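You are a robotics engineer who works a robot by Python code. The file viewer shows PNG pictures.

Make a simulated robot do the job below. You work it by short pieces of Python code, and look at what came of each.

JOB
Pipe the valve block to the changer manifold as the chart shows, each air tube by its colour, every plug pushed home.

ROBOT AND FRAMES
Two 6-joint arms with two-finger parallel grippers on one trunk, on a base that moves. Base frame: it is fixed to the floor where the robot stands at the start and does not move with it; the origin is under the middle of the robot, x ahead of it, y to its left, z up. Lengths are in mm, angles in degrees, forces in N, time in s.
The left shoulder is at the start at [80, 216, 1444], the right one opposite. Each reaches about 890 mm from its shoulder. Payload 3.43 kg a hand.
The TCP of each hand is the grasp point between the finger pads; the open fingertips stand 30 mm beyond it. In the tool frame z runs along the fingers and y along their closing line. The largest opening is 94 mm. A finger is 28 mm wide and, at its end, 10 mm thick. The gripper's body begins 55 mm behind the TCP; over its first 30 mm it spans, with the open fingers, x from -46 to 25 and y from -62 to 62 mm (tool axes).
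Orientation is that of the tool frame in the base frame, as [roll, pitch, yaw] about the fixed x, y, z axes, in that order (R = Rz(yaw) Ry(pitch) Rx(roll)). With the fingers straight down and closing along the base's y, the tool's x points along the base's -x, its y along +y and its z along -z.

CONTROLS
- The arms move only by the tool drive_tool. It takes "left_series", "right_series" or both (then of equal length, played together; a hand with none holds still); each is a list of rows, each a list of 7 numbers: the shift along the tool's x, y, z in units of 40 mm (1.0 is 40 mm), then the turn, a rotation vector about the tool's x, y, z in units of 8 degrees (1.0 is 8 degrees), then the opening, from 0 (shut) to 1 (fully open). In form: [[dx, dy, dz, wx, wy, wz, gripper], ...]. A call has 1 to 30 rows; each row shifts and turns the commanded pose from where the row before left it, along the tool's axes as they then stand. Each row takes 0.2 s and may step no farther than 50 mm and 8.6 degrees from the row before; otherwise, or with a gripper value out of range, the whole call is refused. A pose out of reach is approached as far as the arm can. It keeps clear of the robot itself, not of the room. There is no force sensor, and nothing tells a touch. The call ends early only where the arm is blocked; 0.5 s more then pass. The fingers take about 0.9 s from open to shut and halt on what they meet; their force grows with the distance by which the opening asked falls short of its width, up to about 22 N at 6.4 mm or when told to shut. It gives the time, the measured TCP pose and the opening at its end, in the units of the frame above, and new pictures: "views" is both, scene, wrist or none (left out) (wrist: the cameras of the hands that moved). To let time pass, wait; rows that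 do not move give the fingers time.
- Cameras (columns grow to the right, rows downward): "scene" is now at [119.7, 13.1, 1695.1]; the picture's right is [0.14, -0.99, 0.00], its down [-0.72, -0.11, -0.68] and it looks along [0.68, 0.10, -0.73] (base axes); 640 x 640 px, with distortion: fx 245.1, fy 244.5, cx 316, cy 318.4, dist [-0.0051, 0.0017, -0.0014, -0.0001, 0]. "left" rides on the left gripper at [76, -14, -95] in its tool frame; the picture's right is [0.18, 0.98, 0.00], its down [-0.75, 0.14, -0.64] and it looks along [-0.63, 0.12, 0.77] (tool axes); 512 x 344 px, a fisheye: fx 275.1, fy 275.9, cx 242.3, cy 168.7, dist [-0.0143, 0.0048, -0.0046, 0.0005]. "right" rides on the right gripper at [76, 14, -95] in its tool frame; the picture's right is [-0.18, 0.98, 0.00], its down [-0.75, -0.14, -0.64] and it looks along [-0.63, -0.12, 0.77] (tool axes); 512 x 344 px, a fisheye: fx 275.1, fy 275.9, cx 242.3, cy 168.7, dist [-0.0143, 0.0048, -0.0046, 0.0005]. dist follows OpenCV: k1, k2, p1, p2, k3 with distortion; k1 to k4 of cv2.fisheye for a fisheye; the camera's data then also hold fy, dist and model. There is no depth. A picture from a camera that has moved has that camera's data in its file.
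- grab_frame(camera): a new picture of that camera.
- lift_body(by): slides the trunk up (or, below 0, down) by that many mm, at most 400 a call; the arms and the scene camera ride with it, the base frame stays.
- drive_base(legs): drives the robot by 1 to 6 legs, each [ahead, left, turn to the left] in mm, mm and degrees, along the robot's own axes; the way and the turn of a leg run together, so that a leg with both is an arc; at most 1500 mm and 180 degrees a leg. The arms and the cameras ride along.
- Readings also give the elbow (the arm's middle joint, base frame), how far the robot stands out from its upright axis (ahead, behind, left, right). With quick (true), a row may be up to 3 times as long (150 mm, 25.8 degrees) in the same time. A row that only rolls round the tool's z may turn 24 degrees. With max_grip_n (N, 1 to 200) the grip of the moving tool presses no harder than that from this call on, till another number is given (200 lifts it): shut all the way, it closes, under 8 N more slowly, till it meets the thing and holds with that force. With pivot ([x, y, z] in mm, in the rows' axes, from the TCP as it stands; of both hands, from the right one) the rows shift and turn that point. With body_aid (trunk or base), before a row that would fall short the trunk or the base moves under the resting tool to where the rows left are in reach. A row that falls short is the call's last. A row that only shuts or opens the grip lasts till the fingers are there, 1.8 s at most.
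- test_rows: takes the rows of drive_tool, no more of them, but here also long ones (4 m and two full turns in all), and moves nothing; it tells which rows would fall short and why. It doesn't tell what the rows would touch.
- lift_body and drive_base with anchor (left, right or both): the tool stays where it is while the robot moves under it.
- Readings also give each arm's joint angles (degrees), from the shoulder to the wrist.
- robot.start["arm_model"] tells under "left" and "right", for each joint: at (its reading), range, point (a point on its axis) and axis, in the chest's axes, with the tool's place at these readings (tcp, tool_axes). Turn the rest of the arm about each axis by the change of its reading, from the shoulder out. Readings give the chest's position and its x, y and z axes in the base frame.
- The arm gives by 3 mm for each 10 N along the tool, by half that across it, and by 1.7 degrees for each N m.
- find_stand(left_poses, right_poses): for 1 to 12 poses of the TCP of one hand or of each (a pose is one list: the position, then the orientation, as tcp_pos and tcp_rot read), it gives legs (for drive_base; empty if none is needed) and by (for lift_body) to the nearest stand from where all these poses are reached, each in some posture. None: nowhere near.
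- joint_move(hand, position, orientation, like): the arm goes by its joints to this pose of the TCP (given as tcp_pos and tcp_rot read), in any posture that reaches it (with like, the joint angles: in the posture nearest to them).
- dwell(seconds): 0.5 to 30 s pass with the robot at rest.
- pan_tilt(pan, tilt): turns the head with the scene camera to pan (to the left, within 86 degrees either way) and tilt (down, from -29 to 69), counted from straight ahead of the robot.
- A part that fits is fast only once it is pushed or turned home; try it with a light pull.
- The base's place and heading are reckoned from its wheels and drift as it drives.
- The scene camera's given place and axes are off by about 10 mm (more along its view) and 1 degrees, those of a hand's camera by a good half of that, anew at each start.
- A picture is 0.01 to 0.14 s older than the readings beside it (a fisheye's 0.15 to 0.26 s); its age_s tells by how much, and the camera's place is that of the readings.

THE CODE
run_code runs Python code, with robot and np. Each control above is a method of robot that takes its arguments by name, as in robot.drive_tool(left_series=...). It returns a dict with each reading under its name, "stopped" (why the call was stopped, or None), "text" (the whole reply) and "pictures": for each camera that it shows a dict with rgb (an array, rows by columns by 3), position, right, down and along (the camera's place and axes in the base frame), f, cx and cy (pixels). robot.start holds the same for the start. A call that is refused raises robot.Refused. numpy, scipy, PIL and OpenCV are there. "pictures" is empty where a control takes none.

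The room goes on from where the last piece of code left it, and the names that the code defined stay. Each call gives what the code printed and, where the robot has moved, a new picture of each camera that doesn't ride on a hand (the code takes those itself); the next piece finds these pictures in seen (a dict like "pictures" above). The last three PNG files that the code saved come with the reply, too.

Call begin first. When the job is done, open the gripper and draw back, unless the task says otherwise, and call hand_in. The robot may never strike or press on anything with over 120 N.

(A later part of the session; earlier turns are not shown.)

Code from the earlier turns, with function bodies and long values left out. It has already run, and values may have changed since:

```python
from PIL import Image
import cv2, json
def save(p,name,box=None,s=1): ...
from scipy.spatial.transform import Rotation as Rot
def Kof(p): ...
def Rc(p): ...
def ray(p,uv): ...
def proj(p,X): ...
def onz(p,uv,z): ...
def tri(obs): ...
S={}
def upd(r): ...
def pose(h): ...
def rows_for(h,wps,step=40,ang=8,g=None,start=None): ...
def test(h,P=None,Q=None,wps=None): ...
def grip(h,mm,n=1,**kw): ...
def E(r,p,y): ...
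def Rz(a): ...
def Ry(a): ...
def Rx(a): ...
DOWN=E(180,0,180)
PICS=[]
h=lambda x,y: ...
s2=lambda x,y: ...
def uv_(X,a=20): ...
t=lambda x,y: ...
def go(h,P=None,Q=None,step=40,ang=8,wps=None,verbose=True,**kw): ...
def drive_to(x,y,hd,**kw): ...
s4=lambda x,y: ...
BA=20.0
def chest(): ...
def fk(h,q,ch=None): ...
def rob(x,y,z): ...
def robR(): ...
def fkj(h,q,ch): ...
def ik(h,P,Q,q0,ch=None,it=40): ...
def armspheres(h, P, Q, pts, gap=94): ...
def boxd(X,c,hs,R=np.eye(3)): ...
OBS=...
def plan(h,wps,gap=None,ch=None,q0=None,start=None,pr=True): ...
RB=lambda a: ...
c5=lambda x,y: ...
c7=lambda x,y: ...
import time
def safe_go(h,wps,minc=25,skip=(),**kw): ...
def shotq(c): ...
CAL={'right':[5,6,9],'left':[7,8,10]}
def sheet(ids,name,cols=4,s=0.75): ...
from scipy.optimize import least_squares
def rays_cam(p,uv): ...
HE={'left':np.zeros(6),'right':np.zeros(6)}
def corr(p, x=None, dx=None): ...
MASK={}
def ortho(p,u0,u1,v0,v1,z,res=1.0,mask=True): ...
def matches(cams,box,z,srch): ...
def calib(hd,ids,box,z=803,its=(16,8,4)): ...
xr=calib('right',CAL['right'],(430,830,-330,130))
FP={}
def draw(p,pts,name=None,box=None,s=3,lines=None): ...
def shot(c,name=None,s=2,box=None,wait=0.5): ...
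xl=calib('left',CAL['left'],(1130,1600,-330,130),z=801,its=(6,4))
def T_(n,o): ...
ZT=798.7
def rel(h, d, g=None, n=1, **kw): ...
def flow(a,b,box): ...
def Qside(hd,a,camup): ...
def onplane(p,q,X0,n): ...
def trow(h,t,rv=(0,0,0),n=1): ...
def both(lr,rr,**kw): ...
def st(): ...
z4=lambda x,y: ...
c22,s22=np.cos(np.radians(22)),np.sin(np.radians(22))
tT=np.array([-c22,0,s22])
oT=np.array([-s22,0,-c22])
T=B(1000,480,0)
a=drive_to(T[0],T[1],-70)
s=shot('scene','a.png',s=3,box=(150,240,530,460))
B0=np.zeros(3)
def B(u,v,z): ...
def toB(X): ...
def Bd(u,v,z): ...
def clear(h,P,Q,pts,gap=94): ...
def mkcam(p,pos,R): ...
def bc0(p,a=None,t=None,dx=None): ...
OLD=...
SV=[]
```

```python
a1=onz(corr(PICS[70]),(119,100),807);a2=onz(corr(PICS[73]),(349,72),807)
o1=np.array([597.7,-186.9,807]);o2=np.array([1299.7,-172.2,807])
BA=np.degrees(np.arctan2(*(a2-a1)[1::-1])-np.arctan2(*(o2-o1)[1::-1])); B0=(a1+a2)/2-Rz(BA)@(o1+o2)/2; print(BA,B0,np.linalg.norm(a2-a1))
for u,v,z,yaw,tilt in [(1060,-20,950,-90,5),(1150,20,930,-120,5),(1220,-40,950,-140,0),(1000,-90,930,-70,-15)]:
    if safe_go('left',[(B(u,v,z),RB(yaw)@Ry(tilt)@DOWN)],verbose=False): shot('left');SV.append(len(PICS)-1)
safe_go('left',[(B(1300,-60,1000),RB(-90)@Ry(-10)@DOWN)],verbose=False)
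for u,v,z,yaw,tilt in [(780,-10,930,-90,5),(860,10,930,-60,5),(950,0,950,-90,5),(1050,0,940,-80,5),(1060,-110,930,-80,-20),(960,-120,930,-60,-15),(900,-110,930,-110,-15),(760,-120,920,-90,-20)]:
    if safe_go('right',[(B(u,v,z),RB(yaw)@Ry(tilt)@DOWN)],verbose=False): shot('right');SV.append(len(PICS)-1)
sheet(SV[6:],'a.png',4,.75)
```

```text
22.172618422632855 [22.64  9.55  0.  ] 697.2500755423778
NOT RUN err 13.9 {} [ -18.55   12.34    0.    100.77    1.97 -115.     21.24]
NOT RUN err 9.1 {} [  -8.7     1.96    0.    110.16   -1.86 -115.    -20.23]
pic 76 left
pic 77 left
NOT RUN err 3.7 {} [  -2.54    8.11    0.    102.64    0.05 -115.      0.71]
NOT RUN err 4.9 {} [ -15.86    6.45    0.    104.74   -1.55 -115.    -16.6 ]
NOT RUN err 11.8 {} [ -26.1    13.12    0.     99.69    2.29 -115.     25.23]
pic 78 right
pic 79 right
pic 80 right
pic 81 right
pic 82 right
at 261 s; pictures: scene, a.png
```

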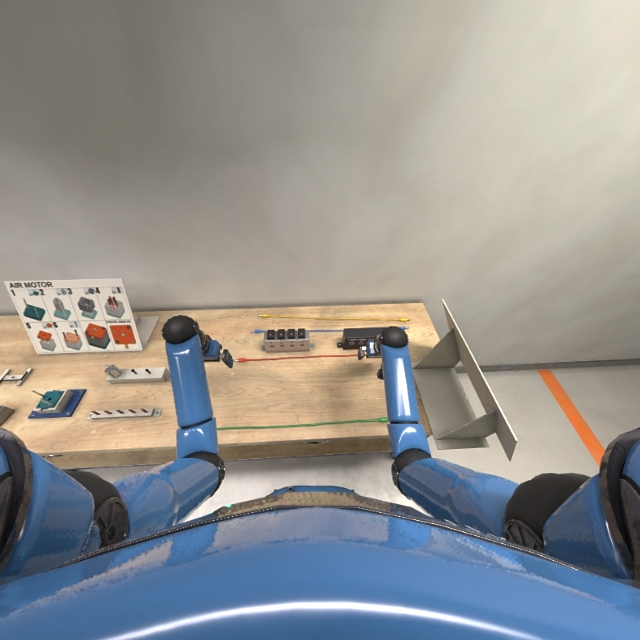

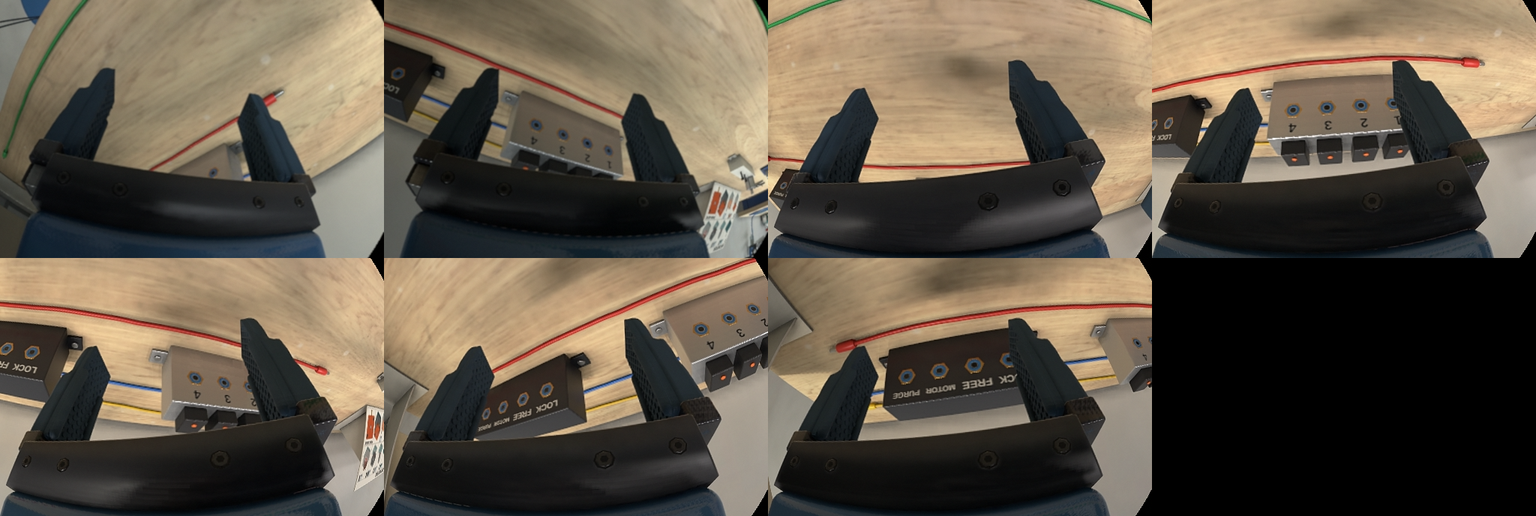

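```python
for u,v,z,yaw,tilt in [(790,-30,920,-90,-3),(860,-10,920,-60,-3),(950,-20,930,-100,-3),(1000,-40,940,-40,-5),(900,-30,930,-140,-5),(780,-60,960,-90,-10)]:
    if safe_go('right',[(B(u,v,z),RB(yaw)@Ry(tilt)@DOWN)],verbose=False): shot('right');SV.append(len(PICS)-1)
def orthoB(c,box,z=None,res=1.0):
    z=ZT if z is None else z
    us=np.arange(box[0],box[1],res);vs=np.arange(box[2],box[3],res); U,V=np.meshgrid(us,vs)
    X=np.c_[U.ravel(),V.ravel(),np.full(U.size,z)]
    uv=proj(c,X).astype(np.float32).reshape(*U.shape,2)
    im=cv2.remap(c['rgb'],uv[...,0],uv[...,1],cv2.INTER_CUBIC)
    M=c.get('mask',MASK.get(c['cam'],np.ones(c['rgb'].shape[:2])))
    mk=cv2.remap(M.astype(np.uint8),uv[...,0],uv[...,1],cv2.INTER_NEAREST)>0
    d=X-c['position']; r=np.linalg.norm(d,axis=1); w=(np.abs(d[:,2])/r**2*150).reshape(U.shape)
    return im,mk,w
def hp(c,box):
    im,mk,w=orthoB(c,box); f=im.astype(np.float32)
    wood=(f[...,0]>f[...,2]*1.12)&(f[...,0]<f[...,2]*2.0)&(f[...,1]<f[...,0]*1.02)&(f[...,1]>f[...,0]*.7)&(f[...,0]>55)
    ok=mk&cv2.medianBlur(wood.astype(np.uint8),3).astype(bool)&(w>.17)
    # hide what the blocks cover
    hide=np.zeros(ok.shape,np.uint8)
    for (u0,u1,v0,v1,zt) in ((645,890,-275,-212,892),(975,1210,-272,-208,920)):
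        Cn=np.array([[u,v,z] for u in(u0,u1) for v in(v0,v1) for z in(ZT,min(zt,c['position'][2]-5))]); o=c['position']
        G_=o+(Cn-o)*((ZT-o[2])/(Cn[:,2]-o[2]))[:,None]
        cv2.fillConvexPoly(hide,cv2.convexHull(np.round(G_[:,:2]-[box[0],box[2]]).astype(np.int32)),1)
    ok&=hide==0
    ok=cv2.erode(ok.astype(np.uint8),np.ones((5,5),np.uint8))>0
    g=np.log(f.mean(2)+5); o=ok.astype(np.float32)
    g=cv2.GaussianBlur(g*o,(0,0),1.0)/(cv2.GaussianBlur(o,(0,0),1.0)+1e-6)-cv2.GaussianBlur(g*o,(0,0),4)/(cv2.GaussianBlur(o,(0,0),4)+1e-6)
    g[~ok]=0; return np.clip(g,-.08,.08).astype(np.float32),ok,w
def match2(A,Bm,srch,w=18,stride=22,thr=.6,fill=.95):
    out=[];H,W=A[0].shape
    ia=cv2.boxFilter(A[1].astype(np.float32),-1,(2*w+1,2*w+1));ib=cv2.boxFilter(Bm[1].astype(np.float32),-1,(2*w+1,2*w+1))
    for y in range(w+srch,H-w-srch,stride):
        for x in range(w+srch,W-w-srch,stride):
            if ia[y,x]<fill or ib[y,x]<fill: continue
            c=cv2.matchTemplate(Bm[0][y-w-srch:y+w+srch+1,x-w-srch:x+w+srch+1],A[0][y-w:y+w+1,x-w:x+w+1],cv2.TM_CCOEFF_NORMED)
            _,mx,_,(a,b)=cv2.minMaxLoc(c)
            if mx<thr or a in(0,2*srch) or b in (0,2*srch): continue
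            ca=c[b,a-1]-2*mx+c[b,a+1];cb=c[b-1,a]-2*mx+c[b+1,a]
            if ca>-1e-4 or cb>-1e-4: continue
            out.append((x,y,x+a+.5*(c[b,a-1]-c[b,a+1])/ca-srch,y+b+.5*(c[b-1,a]-c[b+1,a])/cb-srch,mx))
    return np.array(out).reshape(-1,5)
def movecam(c,d):
    q=mkcam(c,c['position']+d[:3],Rot.from_rotvec(np.radians(d[3:])).as_matrix()@Rc(c))
    if 'mask' in c: q['mask']=c['mask']
    return q
MB=(430,1600,-470,130)
NEW=[bc0(PICS[k]) for k in SV]
ALL0=OLD+NEW; no=len(OLD); n=len(ALL0)
def cams_of(x):
    g=x[:3]; out=[]
    for i,c in enumerate(ALL0):
        if i>=no:
            D=Rz(g[2]); pv=np.array([950,-100,0]); c=mkcam(c,pv+D@(c['position']-pv)+[g[0],g[1],0],D@Rc(c))
        out.append(movecam(c,x[3+6*i:9+6*i]))
    return out
from scipy.sparse import lil_matrix
x=np.zeros(3+6*n); t0=time.time()
for srch in (12,5,3):
    cs=cams_of(x); Hs=[hp(c,MB) for c in cs]; I=[];J=[];D1=[];D2=[]
    for i in range(n):
        for j in range(i+1,n):
            if (Hs[i][1]&Hs[j][1]).sum()<3000: continue
            m=match2(Hs[i],Hs[j],srch,stride=32,thr=.65)
            if len(m)<2: continue
            for k,(cc,col,DD) in enumerate(((cs[i],0,D1),(cs[j],2,D2))):
                X=np.c_[m[:,col]+MB[0],m[:,col+1]+MB[2],np.full(len(m),ZT)]-cc['position']; DD.append(X@Rc(cc))
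            I+=[i]*len(m);J+=[j]*len(m)
    I=np.array(I);J=np.array(J);D1=np.vstack(D1);D2=np.vstack(D2)
    def res(x):
        cs=cams_of(x);Rs=np.array([Rc(c) for c in cs]);Ps=np.array([c['position'] for c in cs])
        def hit(I,d):
            D=np.einsum('nij,nj->ni',Rs[I],d); return (Ps[I]+D*((ZT-Ps[I][:,2])/D[:,2])[:,None])[:,:2]
        r=(hit(I,D1)-hit(J,D2)).ravel()/(1.0 if srch>6 else .5)
        return np.r_[np.sign(r)*np.sqrt(np.log1p(r**2)),x[:3]/50,(x[3:].reshape(-1,6)/[.8,.8,.8,.2,.2,.2]).ravel()]
    s_=least_squares(res,x,max_nfev=12); x=s_.x
    print(len(I),x[:3],np.median(np.abs(s_.fun[:2*len(I)])),x[3:].reshape(-1,6)[no:].std(0),x[3:].reshape(-1,6)[no:].mean(0),time.time()-t0)
CS=cams_of(x)
```

```text
pic 83 right
pic 84 right
pic 85 right
pic 86 right
pic 87 right
pic 88 right
7569 [1.3  1.47 0.04] 0.09953558148225067 [0.59 0.59 0.52 0.08 0.08 0.16] [ 0.    0.   -0.45 -0.03  0.03  0.01] 69.14199590682983
7585 [1.39 1.44 0.05] 0.18045940173099967 [0.64 0.69 0.53 0.08 0.07 0.16] [ 0.    0.   -0.43 -0.02  0.03  0.  ] 127.8624153137207
7675 [1.39 1.54 0.04] 0.18326700707358975 [0.65 0.67 0.54 0.07 0.07 0.15] [ 0.    0.   -0.48 -0.03  0.03  0.  ] 166.8092679977417
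at 275 s; pictures: scene
```

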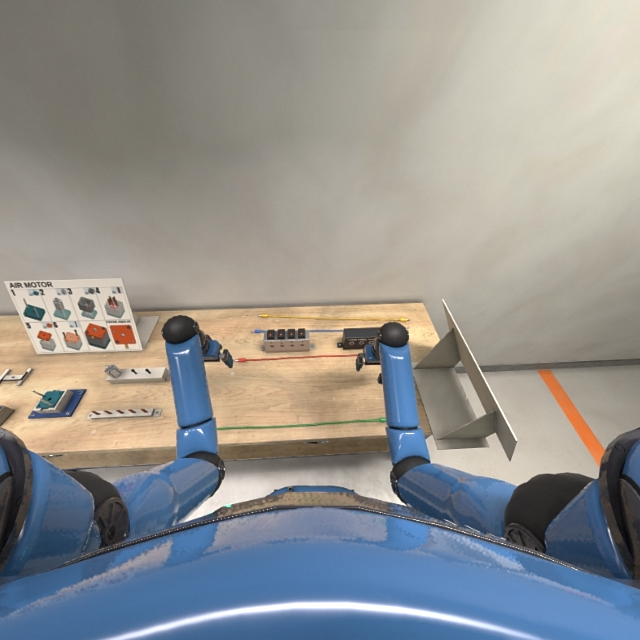

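```python
def apply_g(g):
    # bench' = pv + D (bench - pv) + t
    global BA,B0
    D=Rz(g[2]); pv=np.array([950,-100,0.]); t=pv-D@pv+[g[0],g[1],0]
    B0=B0-Rz(BA)@D.T@t; BA=BA-g[2]
apply_g(x[:3]); print(BA,B0)
Hs=[hp(c,MB) for c in CS]
Wt=[h_[1]*h_[2]**3*(2 if c['cam']=='right' else 1) for h_,c in zip(Hs,CS)]
Wsum=sum(Wt); MAPG=(sum(h_[0]*w for h_,w in zip(Hs,Wt))/(Wsum+1e-9)).astype(np.float32); MAPOK=Wsum>0
Image.fromarray(np.clip(MAPG*2500+128,0,255).astype(np.uint8)).save('a.png')
def front(c,u0,u1,z0,z1,v,res=.25):
    us=np.arange(u1,u0,-res);zs=np.arange(z1,z0,-res);U,Z=np.meshgrid(us,zs)
    vv=v(U) if callable(v) else np.full(U.shape,v)
    uv=proj(c,np.c_[U.ravel(),vv.ravel(),Z.ravel()]).astype(np.float32).reshape(*U.shape,2)
    return cv2.remap(c['rgb'],uv[...,0],uv[...,1],cv2.INTER_CUBIC)
CB={k:CS[no+i] for i,k in enumerate(SV)}
Image.fromarray(np.vstack([front(CB[k],660,880,800,895,-218,.25) for k in (82,81,72,71)])).save('b.png')
Image.fromarray(np.vstack([front(CB[k],980,1200,800,895,-215,.25) for k in (79,80,75,77)])).save('c.png')
```

```text
22.13491529525437 [21.76  8.2   0.  ]
at 275 s; pictures: a.png, b.png, c.png
```

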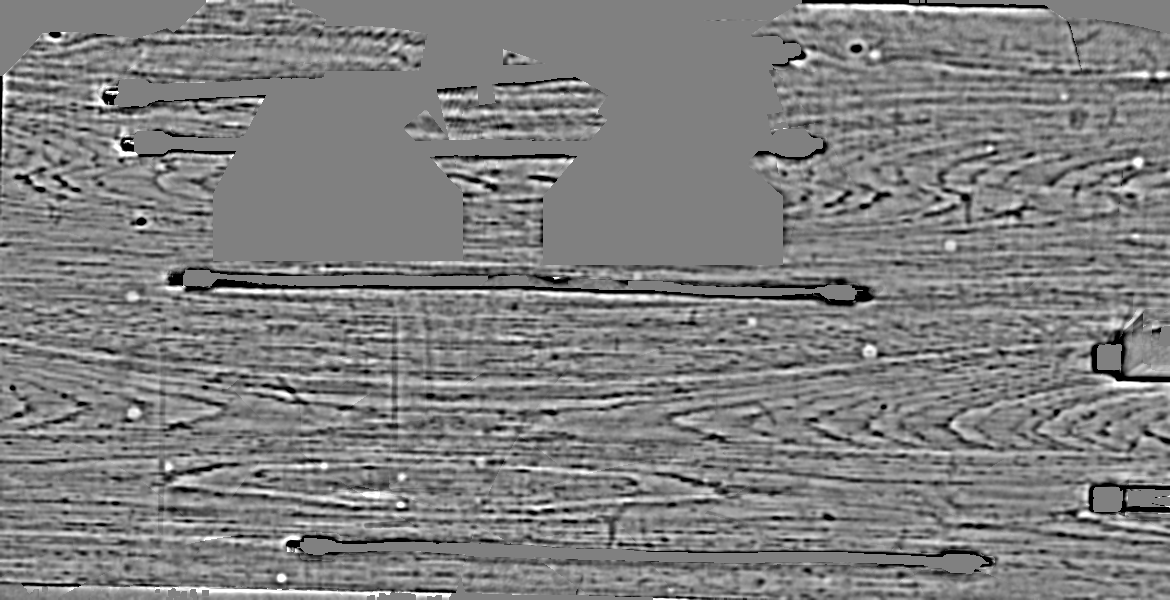

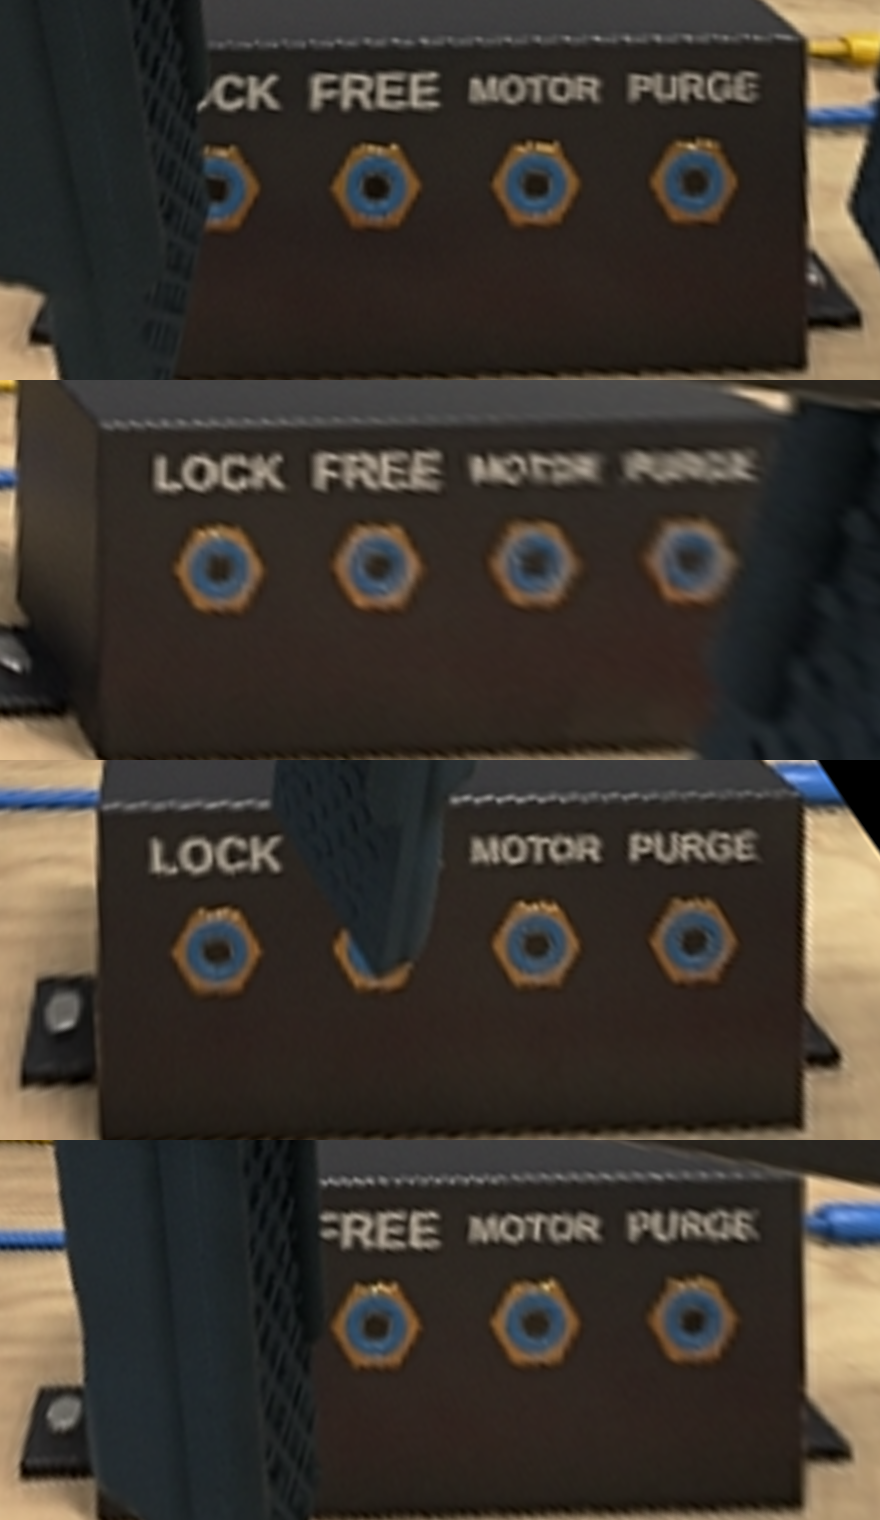

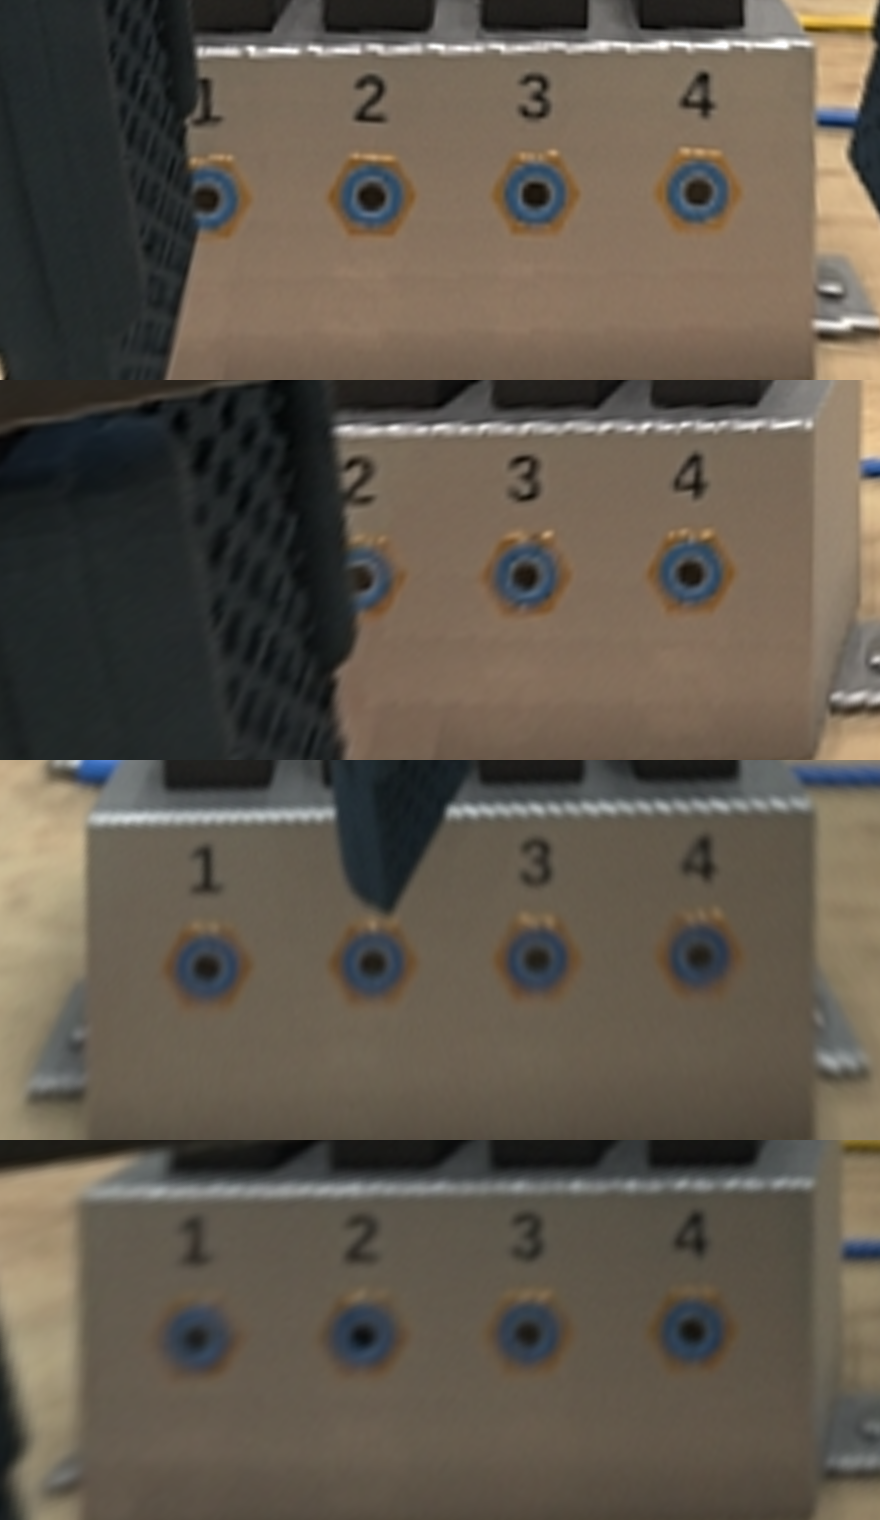

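```python
PORT={'V1':[1148,-212,848.],'V2':[1107,-212,848],'V3':[1066,-212,848],'V4':[1025.5,-213,848],'LOCK':[826,-217,848],'FREE':[786,-218,848],'MOTOR':[746,-218,848],'PURGE':[706.5,-219,849]}
PORT={k:np.array(v,float) for k,v in PORT.items()}
yy,xx=np.mgrid[-36:37,-36:37]*.25; rr=np.hypot(xx,yy)
TPL=cv2.GaussianBlur(np.where(rr<3.1,-.3,np.where(rr<7.6,1,-.6)).astype(np.float32),(0,0),3)
def findport(c,X):
    uv=proj(c,X)
    if not(8<uv[0]<504 and 8<uv[1]<336): return None
    M=c.get('mask',MASK[c['cam']])
    if not M[int(uv[1])-5:int(uv[1])+6,int(uv[0])-5:int(uv[0])+6].all(): return None
    im=front(c,X[0]-16,X[0]+16,X[2]-16,X[2]+16,X[1]).astype(np.float32)
    f=im[...,2]-im[...,0]
    cc=cv2.matchTemplate(f,TPL,cv2.TM_CCOEFF_NORMED);_,mx,_,(a,b)=cv2.minMaxLoc(cc)
    if mx<.75 or min(a,b)==0 or max(a,b)>=cc.shape[0]-1: return None
    a_=a+.5*(cc[b,a-1]-cc[b,a+1])/(cc[b,a-1]-2*mx+cc[b,a+1])+36;b_=b+.5*(cc[b-1,a]-cc[b+1,a])/(cc[b-1,a]-2*mx+cc[b+1,a])+36
    return np.array([X[0]+16-a_*.25,X[1],X[2]+16-b_*.25])
for it in range(2):
  for k,X in PORT.items():
    ob=[]
    for c in CS:
        d=c['position']-X
        if np.linalg.norm(d)>330 or d[1]/np.linalg.norm(d)<.35: continue
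        Y=findport(c,X)
        if Y is not None: ob.append((c,proj(c,Y)))
    Y,e=tri(ob); PORT[k]=Y
    if it: print(k,Y,len(ob),np.abs(np.array(e)).mean().round(2),np.abs(np.array(e)).max())
im,_,_=orthoB(CB[82],(580,680,-215,-165),ZT+7,.15); Image.fromarray(im).save('a.png')
im,_,_=orthoB(CS[11],(580,680,-215,-165),ZT+7,.15); Image.fromarray(im).save('b.png')
Image.fromarray(np.hstack([np.array(Image.fromarray(CB[k]['rgb']).crop(b).resize((750,600),Image.LANCZOS)) for k,b in((79,(130,80,380,280)),(75,(200,40,450,240)))])).save('c.png')
```

```text
V1 [1146.33 -209.87  849.31] 4 0.09 0.2
V2 [1106.22 -210.51  849.41] 6 0.07 0.2
V3 [1066.26 -211.62  849.16] 6 0.08 0.2
V4 [1026.17 -212.27  849.22] 8 0.11 0.4
LOCK [ 826.07 -216.57  848.99] 5 0.09 0.2
FREE [ 786.19 -217.41  848.95] 9 0.07 0.2
MOTOR [ 746.05 -218.3   848.98] 10 0.1 0.3
PURGE [ 706.07 -219.06  849.08] 9 0.11 0.3
at 275 s; pictures: a.png, b.png, c.png
```

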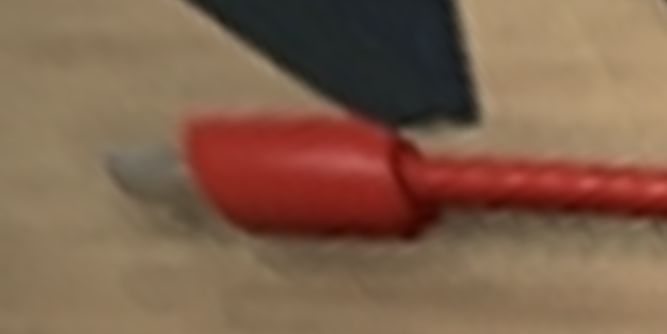

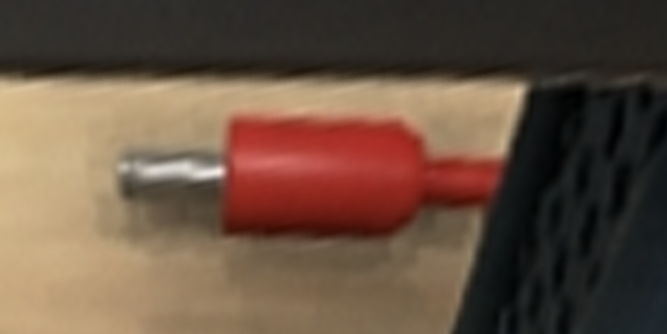

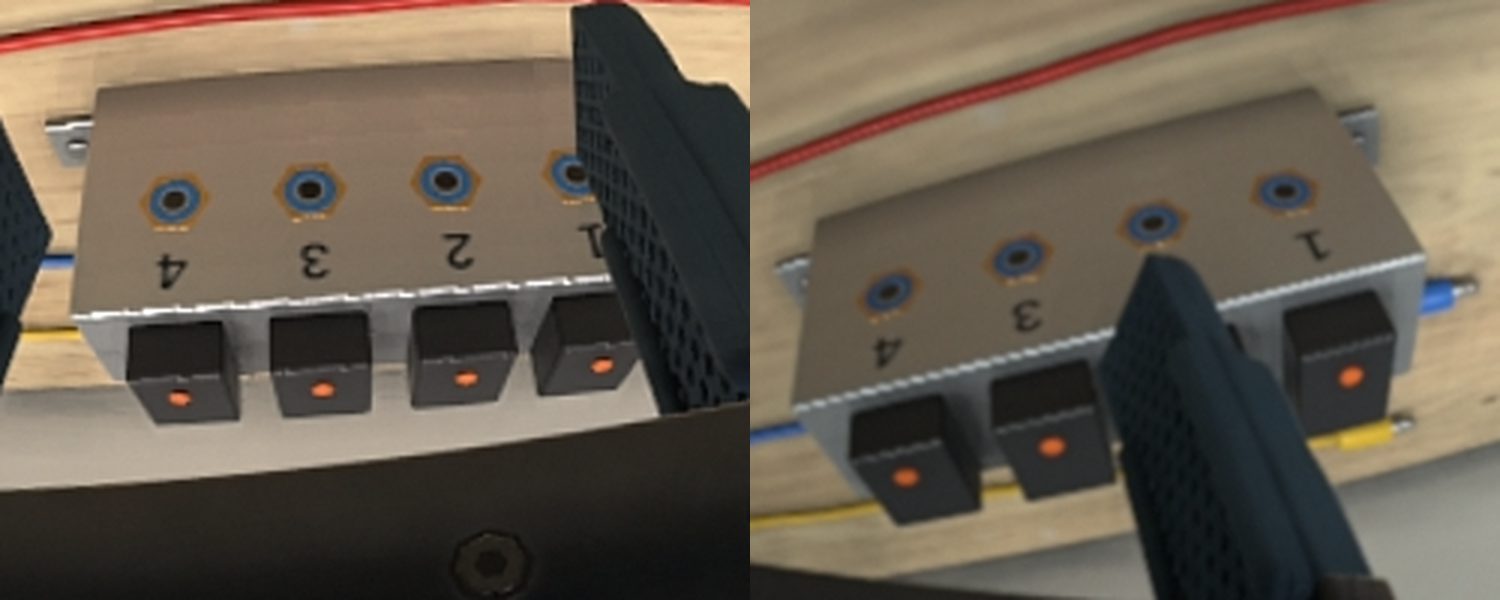

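```python
def TB(n,o):
    X,e=tri(o); print(n,X,np.array(e).ravel()); return X
f79=lambda x,y:(130+(x+.5)/3-.5,80+(y+.5)/3-.5); f75=lambda x,y:(200+(x-750+.5)/3-.5,40+(y+.5)/3-.5)
TB('dot4',[(CB[79],f79(179,398)),(CB[75],f75(905,477))]);TB('dot3',[(CB[79],f79(323,390)),(CB[75],f75(1051,446))])
TB('coil top front',[(CB[79],f79(270,374)),(CB[75],f75(998,421))]);TB('coil top back',[(CB[79],f79(274,418)),(CB[75],f75(1028,500))])
TB('valve top front R',[(CB[79],f79(73,316)),(CB[75],f75(794,409))])
print('plate corner',onz(CB[70],(103,77),ZT+3),onz(CB[82],(59,76),ZT+3))
def fingermask(hd,gap,extra=None):
    p=FP[hd,94]; c=corr(p); P_,Q_=FT[hd]
    m=np.ones((344,512),np.uint8)
    body={'right':[(0,260),(25,236),(250,222),(410,202),(455,205),(452,344),(0,344)],'left':[(22,240),(40,196),(75,196),(250,226),(425,238),(445,344),(10,344)]}[hd]
    cv2.fillPoly(m,[np.array(body)],0)
    for s_ in(-1,1):
        pts=[P_+Q_@[x,s_*(gap/2+t),z] for x in(-16,16) for t,z in((-1,32),(12,32),(20,10),(24,-58),(-1,-58))]
        cv2.fillConvexPoly(m,cv2.convexHull(np.round(proj(c,pts)).astype(np.int32)),0)
    return m>0
# nominal mount from many picture/reading pairs
MNT={};FT={}
for hd in('left','right'):
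    ps=[PICS[k] for k in SV+CAL[hd][3:] if PICS[k]['cam']==hd]
    t=np.array([p['tcp'][1].T@(p['position']-p['tcp'][0]) for p in ps]); R_=Rot.from_matrix([p['tcp'][1].T@Rc(p) for p in ps])
    ts=np.array([p['tcp'][1].T@(p['position']-p['tcp'][0]) for p in [PICS[k] for k in SV if PICS[k]['cam']==hd]])
    print(hd,ts.mean(0),ts.std(0))
    MNT[hd]=(ts.mean(0)+HE[hd][:3],Rot.from_rotvec(np.radians(HE[hd][3:])).as_matrix()@R_.mean().as_matrix())
    c=corr(FP[hd,94]); Q_=Rc(c)@MNT[hd][1].T; FT[hd]=(c['position']-Q_@MNT[hd][0],Q_)
def tcp_of(c):
    Q_=Rc(c)@MNT[c['cam']][1].T; return c['position']-Q_@MNT[c['cam']][0],Q_
def locate(p,srchs=(6,3),ports=(),verbose=True,prior=(1.5,.3)):
    c0=bc0(p); c0['mask']=fingermask(p['cam'],p.get('gap') if p.get('gap') is not None else 94); d=np.zeros(6)
    o=c0['position']; box=(int(max(MB[0],o[0]-330)),int(min(MB[1],o[0]+330)),int(max(MB[2],o[1]-330)),int(min(MB[3],o[1]+330)))
    sl=(slice(box[2]-MB[2],box[3]-MB[2]),slice(box[0]-MB[0],box[1]-MB[0])); Mp=(MAPG[sl],MAPOK[sl]&(MAPG[sl]!=0))
    for srch in srchs:
        c=movecam(c0,d); m=match2(hp(c,box),Mp,srch,w=15,stride=14,thr=.6,fill=.85)
        uv=np.zeros((0,2));X=np.zeros((0,3))
        if len(m):
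            uv=np.atleast_2d(proj(c,np.c_[m[:,0]+box[0],m[:,1]+box[2],np.full(len(m),ZT)])); X=np.c_[m[:,2]+box[0],m[:,3]+box[2],np.full(len(m),ZT)]
        wt=np.ones(len(X)); npt=0
        for k in ports:
            dd=c['position']-PORT[k]
            if np.linalg.norm(dd)>300 or dd[1]/np.linalg.norm(dd)<.3: continue
            Y=findport(c,PORT[k])
            if Y is not None: uv=np.vstack([uv,proj(c,Y)]);X=np.vstack([X,PORT[k]]);wt=np.r_[wt,3];npt+=1
        if len(X)<4: print('locate: too few',len(X)); c0['n']=0; c0['d']=d; return c0
        def res(d):
            r=(np.atleast_2d(proj(movecam(c0,d),X))-uv)/(.4 if srch<5 else 1.2)
            return np.r_[(np.sign(r)*np.sqrt(np.log1p(r**2))*wt[:,None]).ravel(),d[:3]/prior[0],d[3:]/prior[1]]
        s_=least_squares(res,d); d=s_.x
    c=movecam(c0,d); c['d']=d; c['n']=len(X); c['gap']=p.get('gap')
    if verbose: print('loc',p['cam'],len(X),npt,'d',d,'med px %.2f'%np.median(np.abs(proj(c,X)-uv)))
    return c
for k in (79,82,75): c=locate(PICS[k],ports=PORT); print(c['position']-CB[k]['position'])
```

```text
dot4 [1026.17 -229.06  904.36] [ 0. -0. -0.  0.]
dot3 [1066.58 -227.15  905.03] [-0.  0.  0. -0.]
coil top front [1054.32 -215.12  903.71] [ 1.7 -0.8 -1.7  1.1]
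coil top back [1052.38 -258.34  900.59] [ 1.5 -0.7 -1.6  1. ]
valve top front R [ 997.36 -215.6   883.75] [ 0. -0. -0.  0.]
plate corner [ 595.16 -150.47  801.7 ] [ 612.23 -126.6   801.7 ]
left [ 76.61 -14.1  -94.25] [0.69 0.26 0.98]
right [ 75.41  14.57 -94.67] [0.93 0.95 0.81]
loc right 219 3 d [-0.62  1.35 -0.65 -0.03  0.01 -0.07] med px 0.05
[-0.06 -0.06 -0.  ]
loc right 180 3 d [-0.31  0.19 -0.1  -0.04  0.06  0.1 ] med px 0.08
[-0.07  0.13 -0.1 ]
loc left 238 3 d [-0.87 -0.39 -1.24  0.04 -0.07  0.07] med px 0.11
[-0.2  -0.14  0.04]
at 275 s; pictures: none, as the robot has not moved
```

```python
for hd,sy in(('left',-14),('right',14)):
    MNT[hd]=(np.array([76,sy,-95.])+HE[hd][:3],MNT[hd][1])
    c=corr(FP[hd,94]); Q_=Rc(c)@MNT[hd][1].T; FT[hd]=(c['position']-Q_@MNT[hd][0],Q_)
OBS['man']=(np.array([766,-243,842.]),np.array([90,27,43.]),Rz(1.2)); OBS['valve']=(np.array([1086,-237,852.]),np.array([90,27,53.]),Rz(1.2))
OBS['bench']=(np.array([1425,-175,779.]),np.array([1000,300,20.]),Rz(1.2))
OBS['parked']=(np.array([508,8,987.]),np.array([4,212,152.]),Ry(30.5)); OBS['pstand']=(np.array([525,8,890.]),np.array([70,132,90.]),np.eye(3))
OBS['parts']=(np.array([1800,-40,830.]),np.array([280,110,45.]),np.eye(3))
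def look(hd,name=None,box=None,s=2,ports=None,**kw):
    p=shot(hd,name,s,box); c=locate(p,ports=PORT if ports is None else ports,**kw); p['c']=c; return c
safe_go('left',[(B(1275,-90,890),RB(-90)@Ry(-5)@DOWN)]); c1=look('left')
safe_go('left',[(B(1270,-160,880),RB(-15)@DOWN)],minc=10); c2=look('left')
safe_go('left',[(B(1275,-175,860),RB(0)@DOWN)],minc=10); c3=look('left')
ims=[orthoB(c,(1230,1330,-200,-150),ZT+8.5,.125)[0] for c in(c1,c2,c3)]
Image.fromarray(np.vstack(ims)).save('a.png'); sheet([len(PICS)-3,len(PICS)-2,len(PICS)-1],'b.png',3,1)
```

```text
left [1239.   403.6  890.5] [179.9   5.1 112.3] 94.0 J [ 10.9  12.8   0.   89.3   0.7 -96.8  -8.8]
pic 89 left
loc left 340 0 d [ 0.82 -1.34 -0.78 -0.1   0.06  0.14] med px 0.07
left [1257.3  338.4  879. ] [ 179.9    0.2 -172.7] 94.0 J [  8.5  27.5   0.   65.1  -0.3 -92.6  68.5]
pic 90 left
loc left 238 0 d [ 0.37 -0.04 -0.26 -0.07 -0.07  0.17] med px 0.12
left [1270.7  326.3  859.6] [-179.8   -0.1 -157.7] 94.0 J [  9.2  31.6   0.   54.8   0.2 -86.3  82.8]
pic 91 left
loc left 212 0 d [ 2.06 -1.87 -1.06 -0.03 -0.04  0.18] med px 0.11
at 281 s; pictures: scene, a.png, b.png
```

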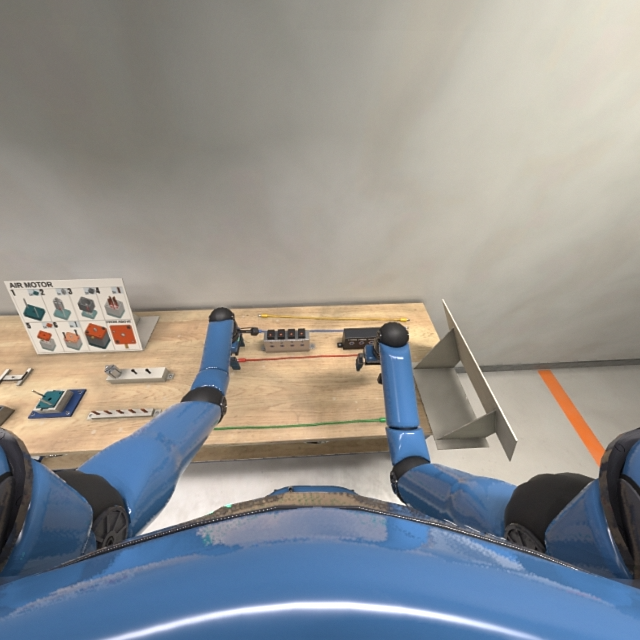

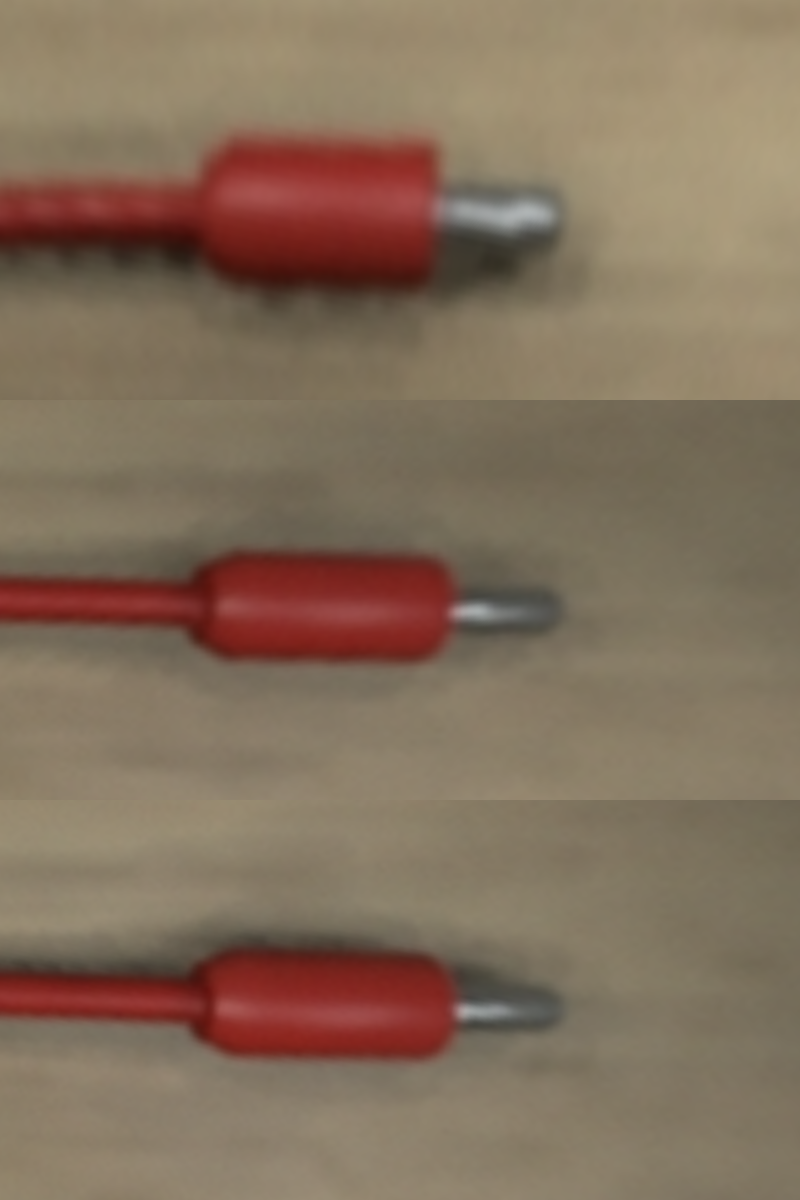

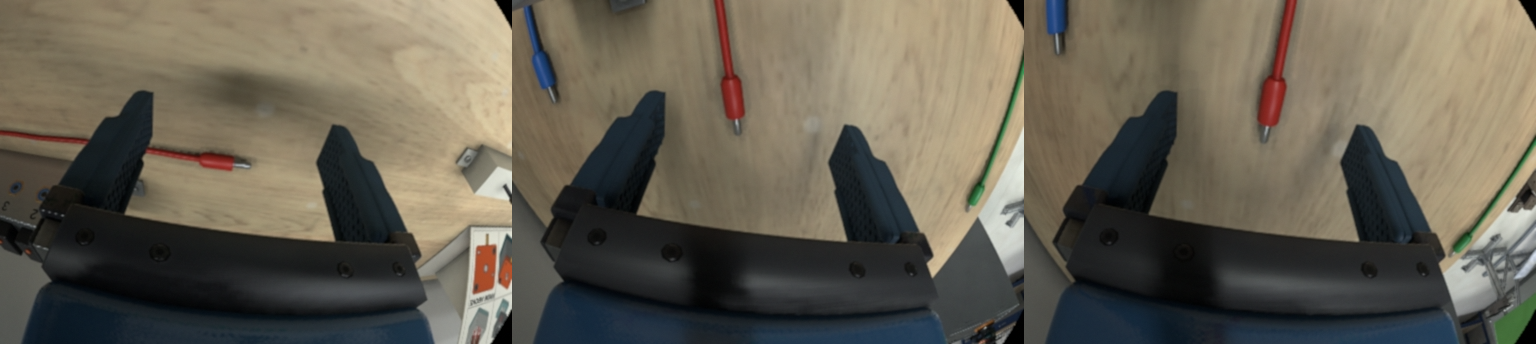

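```python
def reloc(hds=('right','left'),srch=22):
    gs=[]
    for hd in hds:
        p=shot(hd); c=locate(p,srchs=(srch,8,4),prior=(25,2),ports=PORT)
        if c['n']<20: continue
        c0=bc0(p); a=Rot.from_matrix(Rc(c)@Rc(c0).T).as_rotvec(degrees=True)[2]; gs.append((c0['position'],c['position'],a))
    a=np.mean([g[2] for g in gs]); pv=np.array([950,-100,0.]); t=np.mean([g[1]-(pv+Rz(a)@(g[0]-pv)) for g in gs],0)
    apply_g([t[0],t[1],a]); print('frame',BA,B0,'shift',t,a)
def Qb(yaw,tilt=0): return Rz(yaw)@Ry(tilt)@DOWN
def bgo(hd,*wps,**kw):
    return safe_go(hd,[(B(*P_),Rz(BA)@Q_) for P_,Q_ in wps],**kw)
def bpose(hd):
    P_,Q_=pose(hd); return toB(P_),Rz(-BA)@Q_
def step(hd,Pc,Qc,Pt,Qt,mm=8,**kw):
    rows=rows_for(hd,[(np.array(Pt,float),Qt)],step=mm,ang=4,start=(np.array(Pc,float),Qc))
    r=upd(robot.drive_tool(**{hd+'_series':rows},**kw))
    extra=[x for x in r['text'].split('\n') if not any(x.startswith(k) for k in S)]
    if r['stopped'] or extra: print('NOTE',r['stopped'],extra)
def servo(hd,Pt,Qt,tol=.3,its=4,maxd=15):
    for i in range(its+1):
        c=look(hd,verbose=False); Pc,Qc=tcp_of(c); e=np.array(Pt)-Pc; er=Rot.from_matrix(Qt@Qc.T).as_rotvec(degrees=True)
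        print('  servo n',c['n'],'e',e,'er',er)
        if c['n']<15 or np.linalg.norm(e)>maxd: print('  servo gave up'); break
        if (np.abs(e).max()<tol and np.abs(er).max()<.35) or i==its: break
        step(hd,Pc,Qc,Pt,Qt)
    return c
bgo('left',((1275,-150,930),Qb(0)),((1250,-40,950),Qb(-70,-10)),minc=10)
bgo('right',((800,-20,950),Qb(-90,-10)))
T=B(960,410,0); a=drive_to(T[0],T[1],BA-90)
a=upd(robot.lift_body(by=-20)); print(S['chest position'])
reloc(); st()
```

```text
left [1193.2  443.3  950.5] [-179.8   10.1  132. ] 94.0 J [   6.5    3.5    0.   111.5   -2.5 -105.3   14.4]
right [770.7 289.6 950.4] [179.9   9.8 112.3] 93.9 J [  -5.5    2.6    0.   112.7   -0.6 -105.4    3.3]
None [754.4, 751.8, -67.7] [511.0, 376.0, 333.0, 352.0]
[755.9, 750.1, 1390.5]
pic 92 right
loc right 272 3 d [ 0.71  1.58 -0.24 -0.01  0.04 -0.15] med px 0.06
pic 93 left
loc left 417 1 d [-0.09 -1.4   0.03 -0.05  0.14  0.05] med px 0.08
frame 22.183624584526175 [21.84  7.23  0.  ] shift [ 0.21  0.12 -0.11] -0.04870928927180364
left [1226.99  -60.92  930.4 ] [-179.9    10.1   111.92] 94.0 [   6.    4.    0.  112.   -3. -105.   15.]
right [779.93 -58.44 929.8 ] [179.9    9.9   91.92] 93.9 [  -5.    3.    0.  113.   -0. -105.    3.]
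at 288 s; pictures: scene
```

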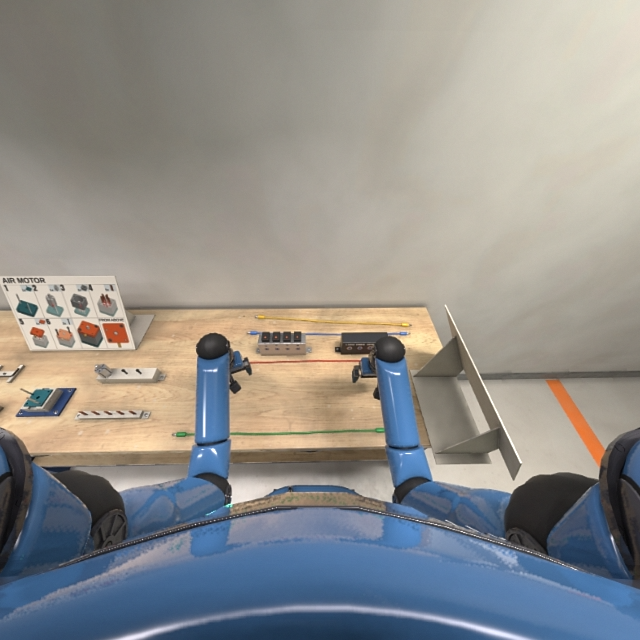

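```python
grip('left',28)
Pg=np.array([1266.6,-174.2,829.7]);Qg=Qb(1.3)
bgo('left',((1266,-140,900),Qb(-30)),(Pg+[0,0,25],Qg),minc=8)
bgo('right',((1000,-70,920),Qb(-60,-15)),((1120,-50,880),Qb(-45,-30)),minc=10)
cl=servo('left',Pg+[0,0,8],Qg)
cr=look('right','a.png')
save(cl,'b.png',s=2)
```

```text
left gap 28.5 None
left [1261.8  323.   855.1] [ 179.8   -0.1 -156.5] 28.5 J [ 10.3  26.9   0.   65.3   0.1 -92.5  80.9]
right [1077.6  385.9  879.4] [180.   30.  157.1] 93.9 J [-44.6  12.2   0.   86.7   0.3 -68.8  -0.5]
pic 94 left
  servo n 228 e [ -0.47   2.47 -15.8 ] er [ 0.01 -0.05  0.07]
  servo gave up
pic 95 right
loc right 219 2 d [-0.87  0.5  -1.86 -0.1  -0.06 -0.07] med px 0.09
at 295 s; pictures: scene, a.png, b.png
```

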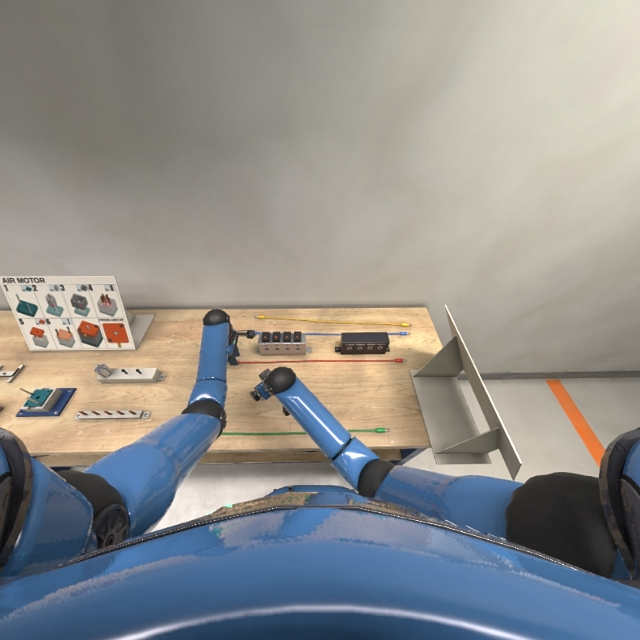

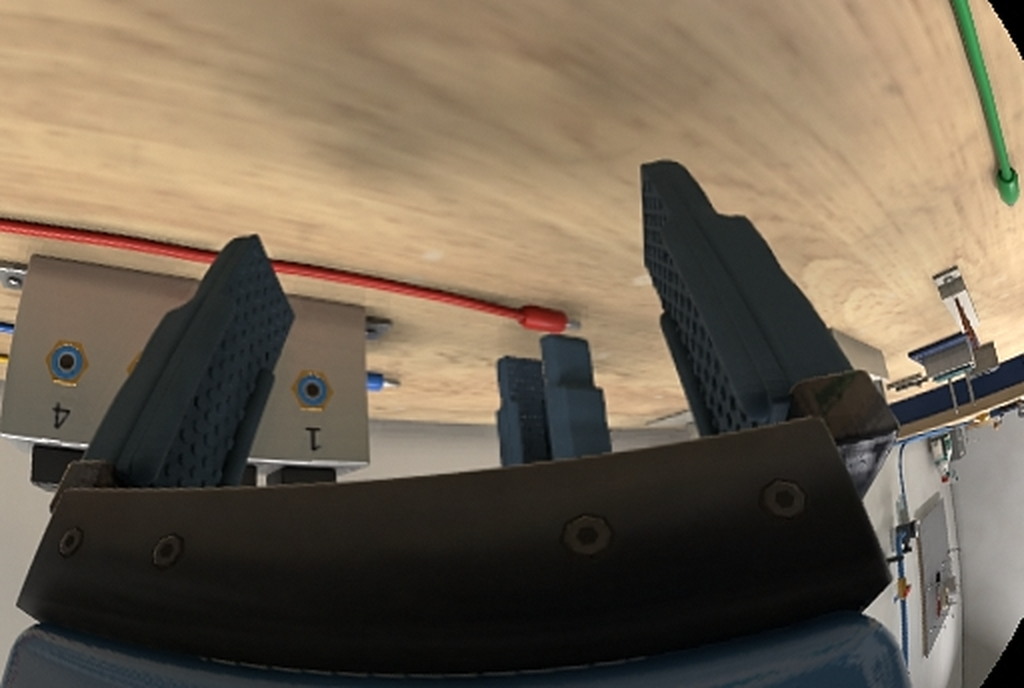

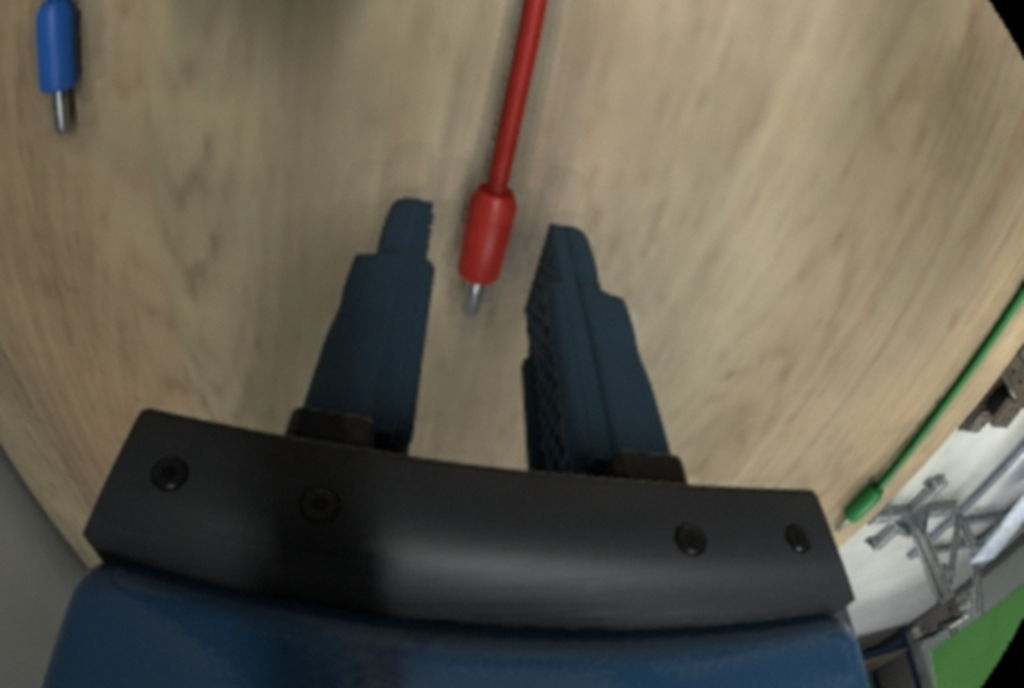

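```python
cl=servo('left',Pg+[0,0,2],Qg,maxd=30)
cr=look('right')
def fingerlines(c,gap):
    P_,Q_=tcp_of(c); L=[]
    for s_ in(-1,1):
        L.append(np.array([P_+Q_@[x,s_*(gap/2+t),30] for x,t in((14,0),(14,10),(-14,10),(-14,0),(14,0))]))
        for x in(-14,14): L.append(np.array([P_+Q_@[x,s_*(gap/2),z] for z in(30,10)]))
    return L
def around(c,X,w=50,hh=35):
    q=proj(c,X); x0=int(np.clip(q[0]-w,0,512-2*w));y0=int(np.clip(q[1]-hh,0,344-2*hh)); return (x0,y0,x0+2*w,y0+2*hh)
i1=draw(cr,[],box=around(cr,Pg-[0,0,20]),s=8,lines=fingerlines(cl,28.5))
i2=draw(cl,[],box=around(cl,Pg-[0,0,20]),s=8,lines=fingerlines(cl,28.5))
Image.fromarray(np.vstack([i1,i2])).save('a.png')
```

```text
pic 96 left
  servo n 228 e [ -0.75   2.44 -21.74] er [ 0.   -0.06  0.06]
pic 97 left
  servo n 149 e [-0.12 -0.31  0.21] er [-0.02 -0.07  0.03]
pic 98 left
  servo n 149 e [-0.18 -0.22  0.17] er [-0.02 -0.08  0.04]
pic 99 right
loc right 211 2 d [-0.79  0.44 -1.92 -0.09 -0.06 -0.07] med px 0.08
at 298 s; pictures: scene, a.png
```

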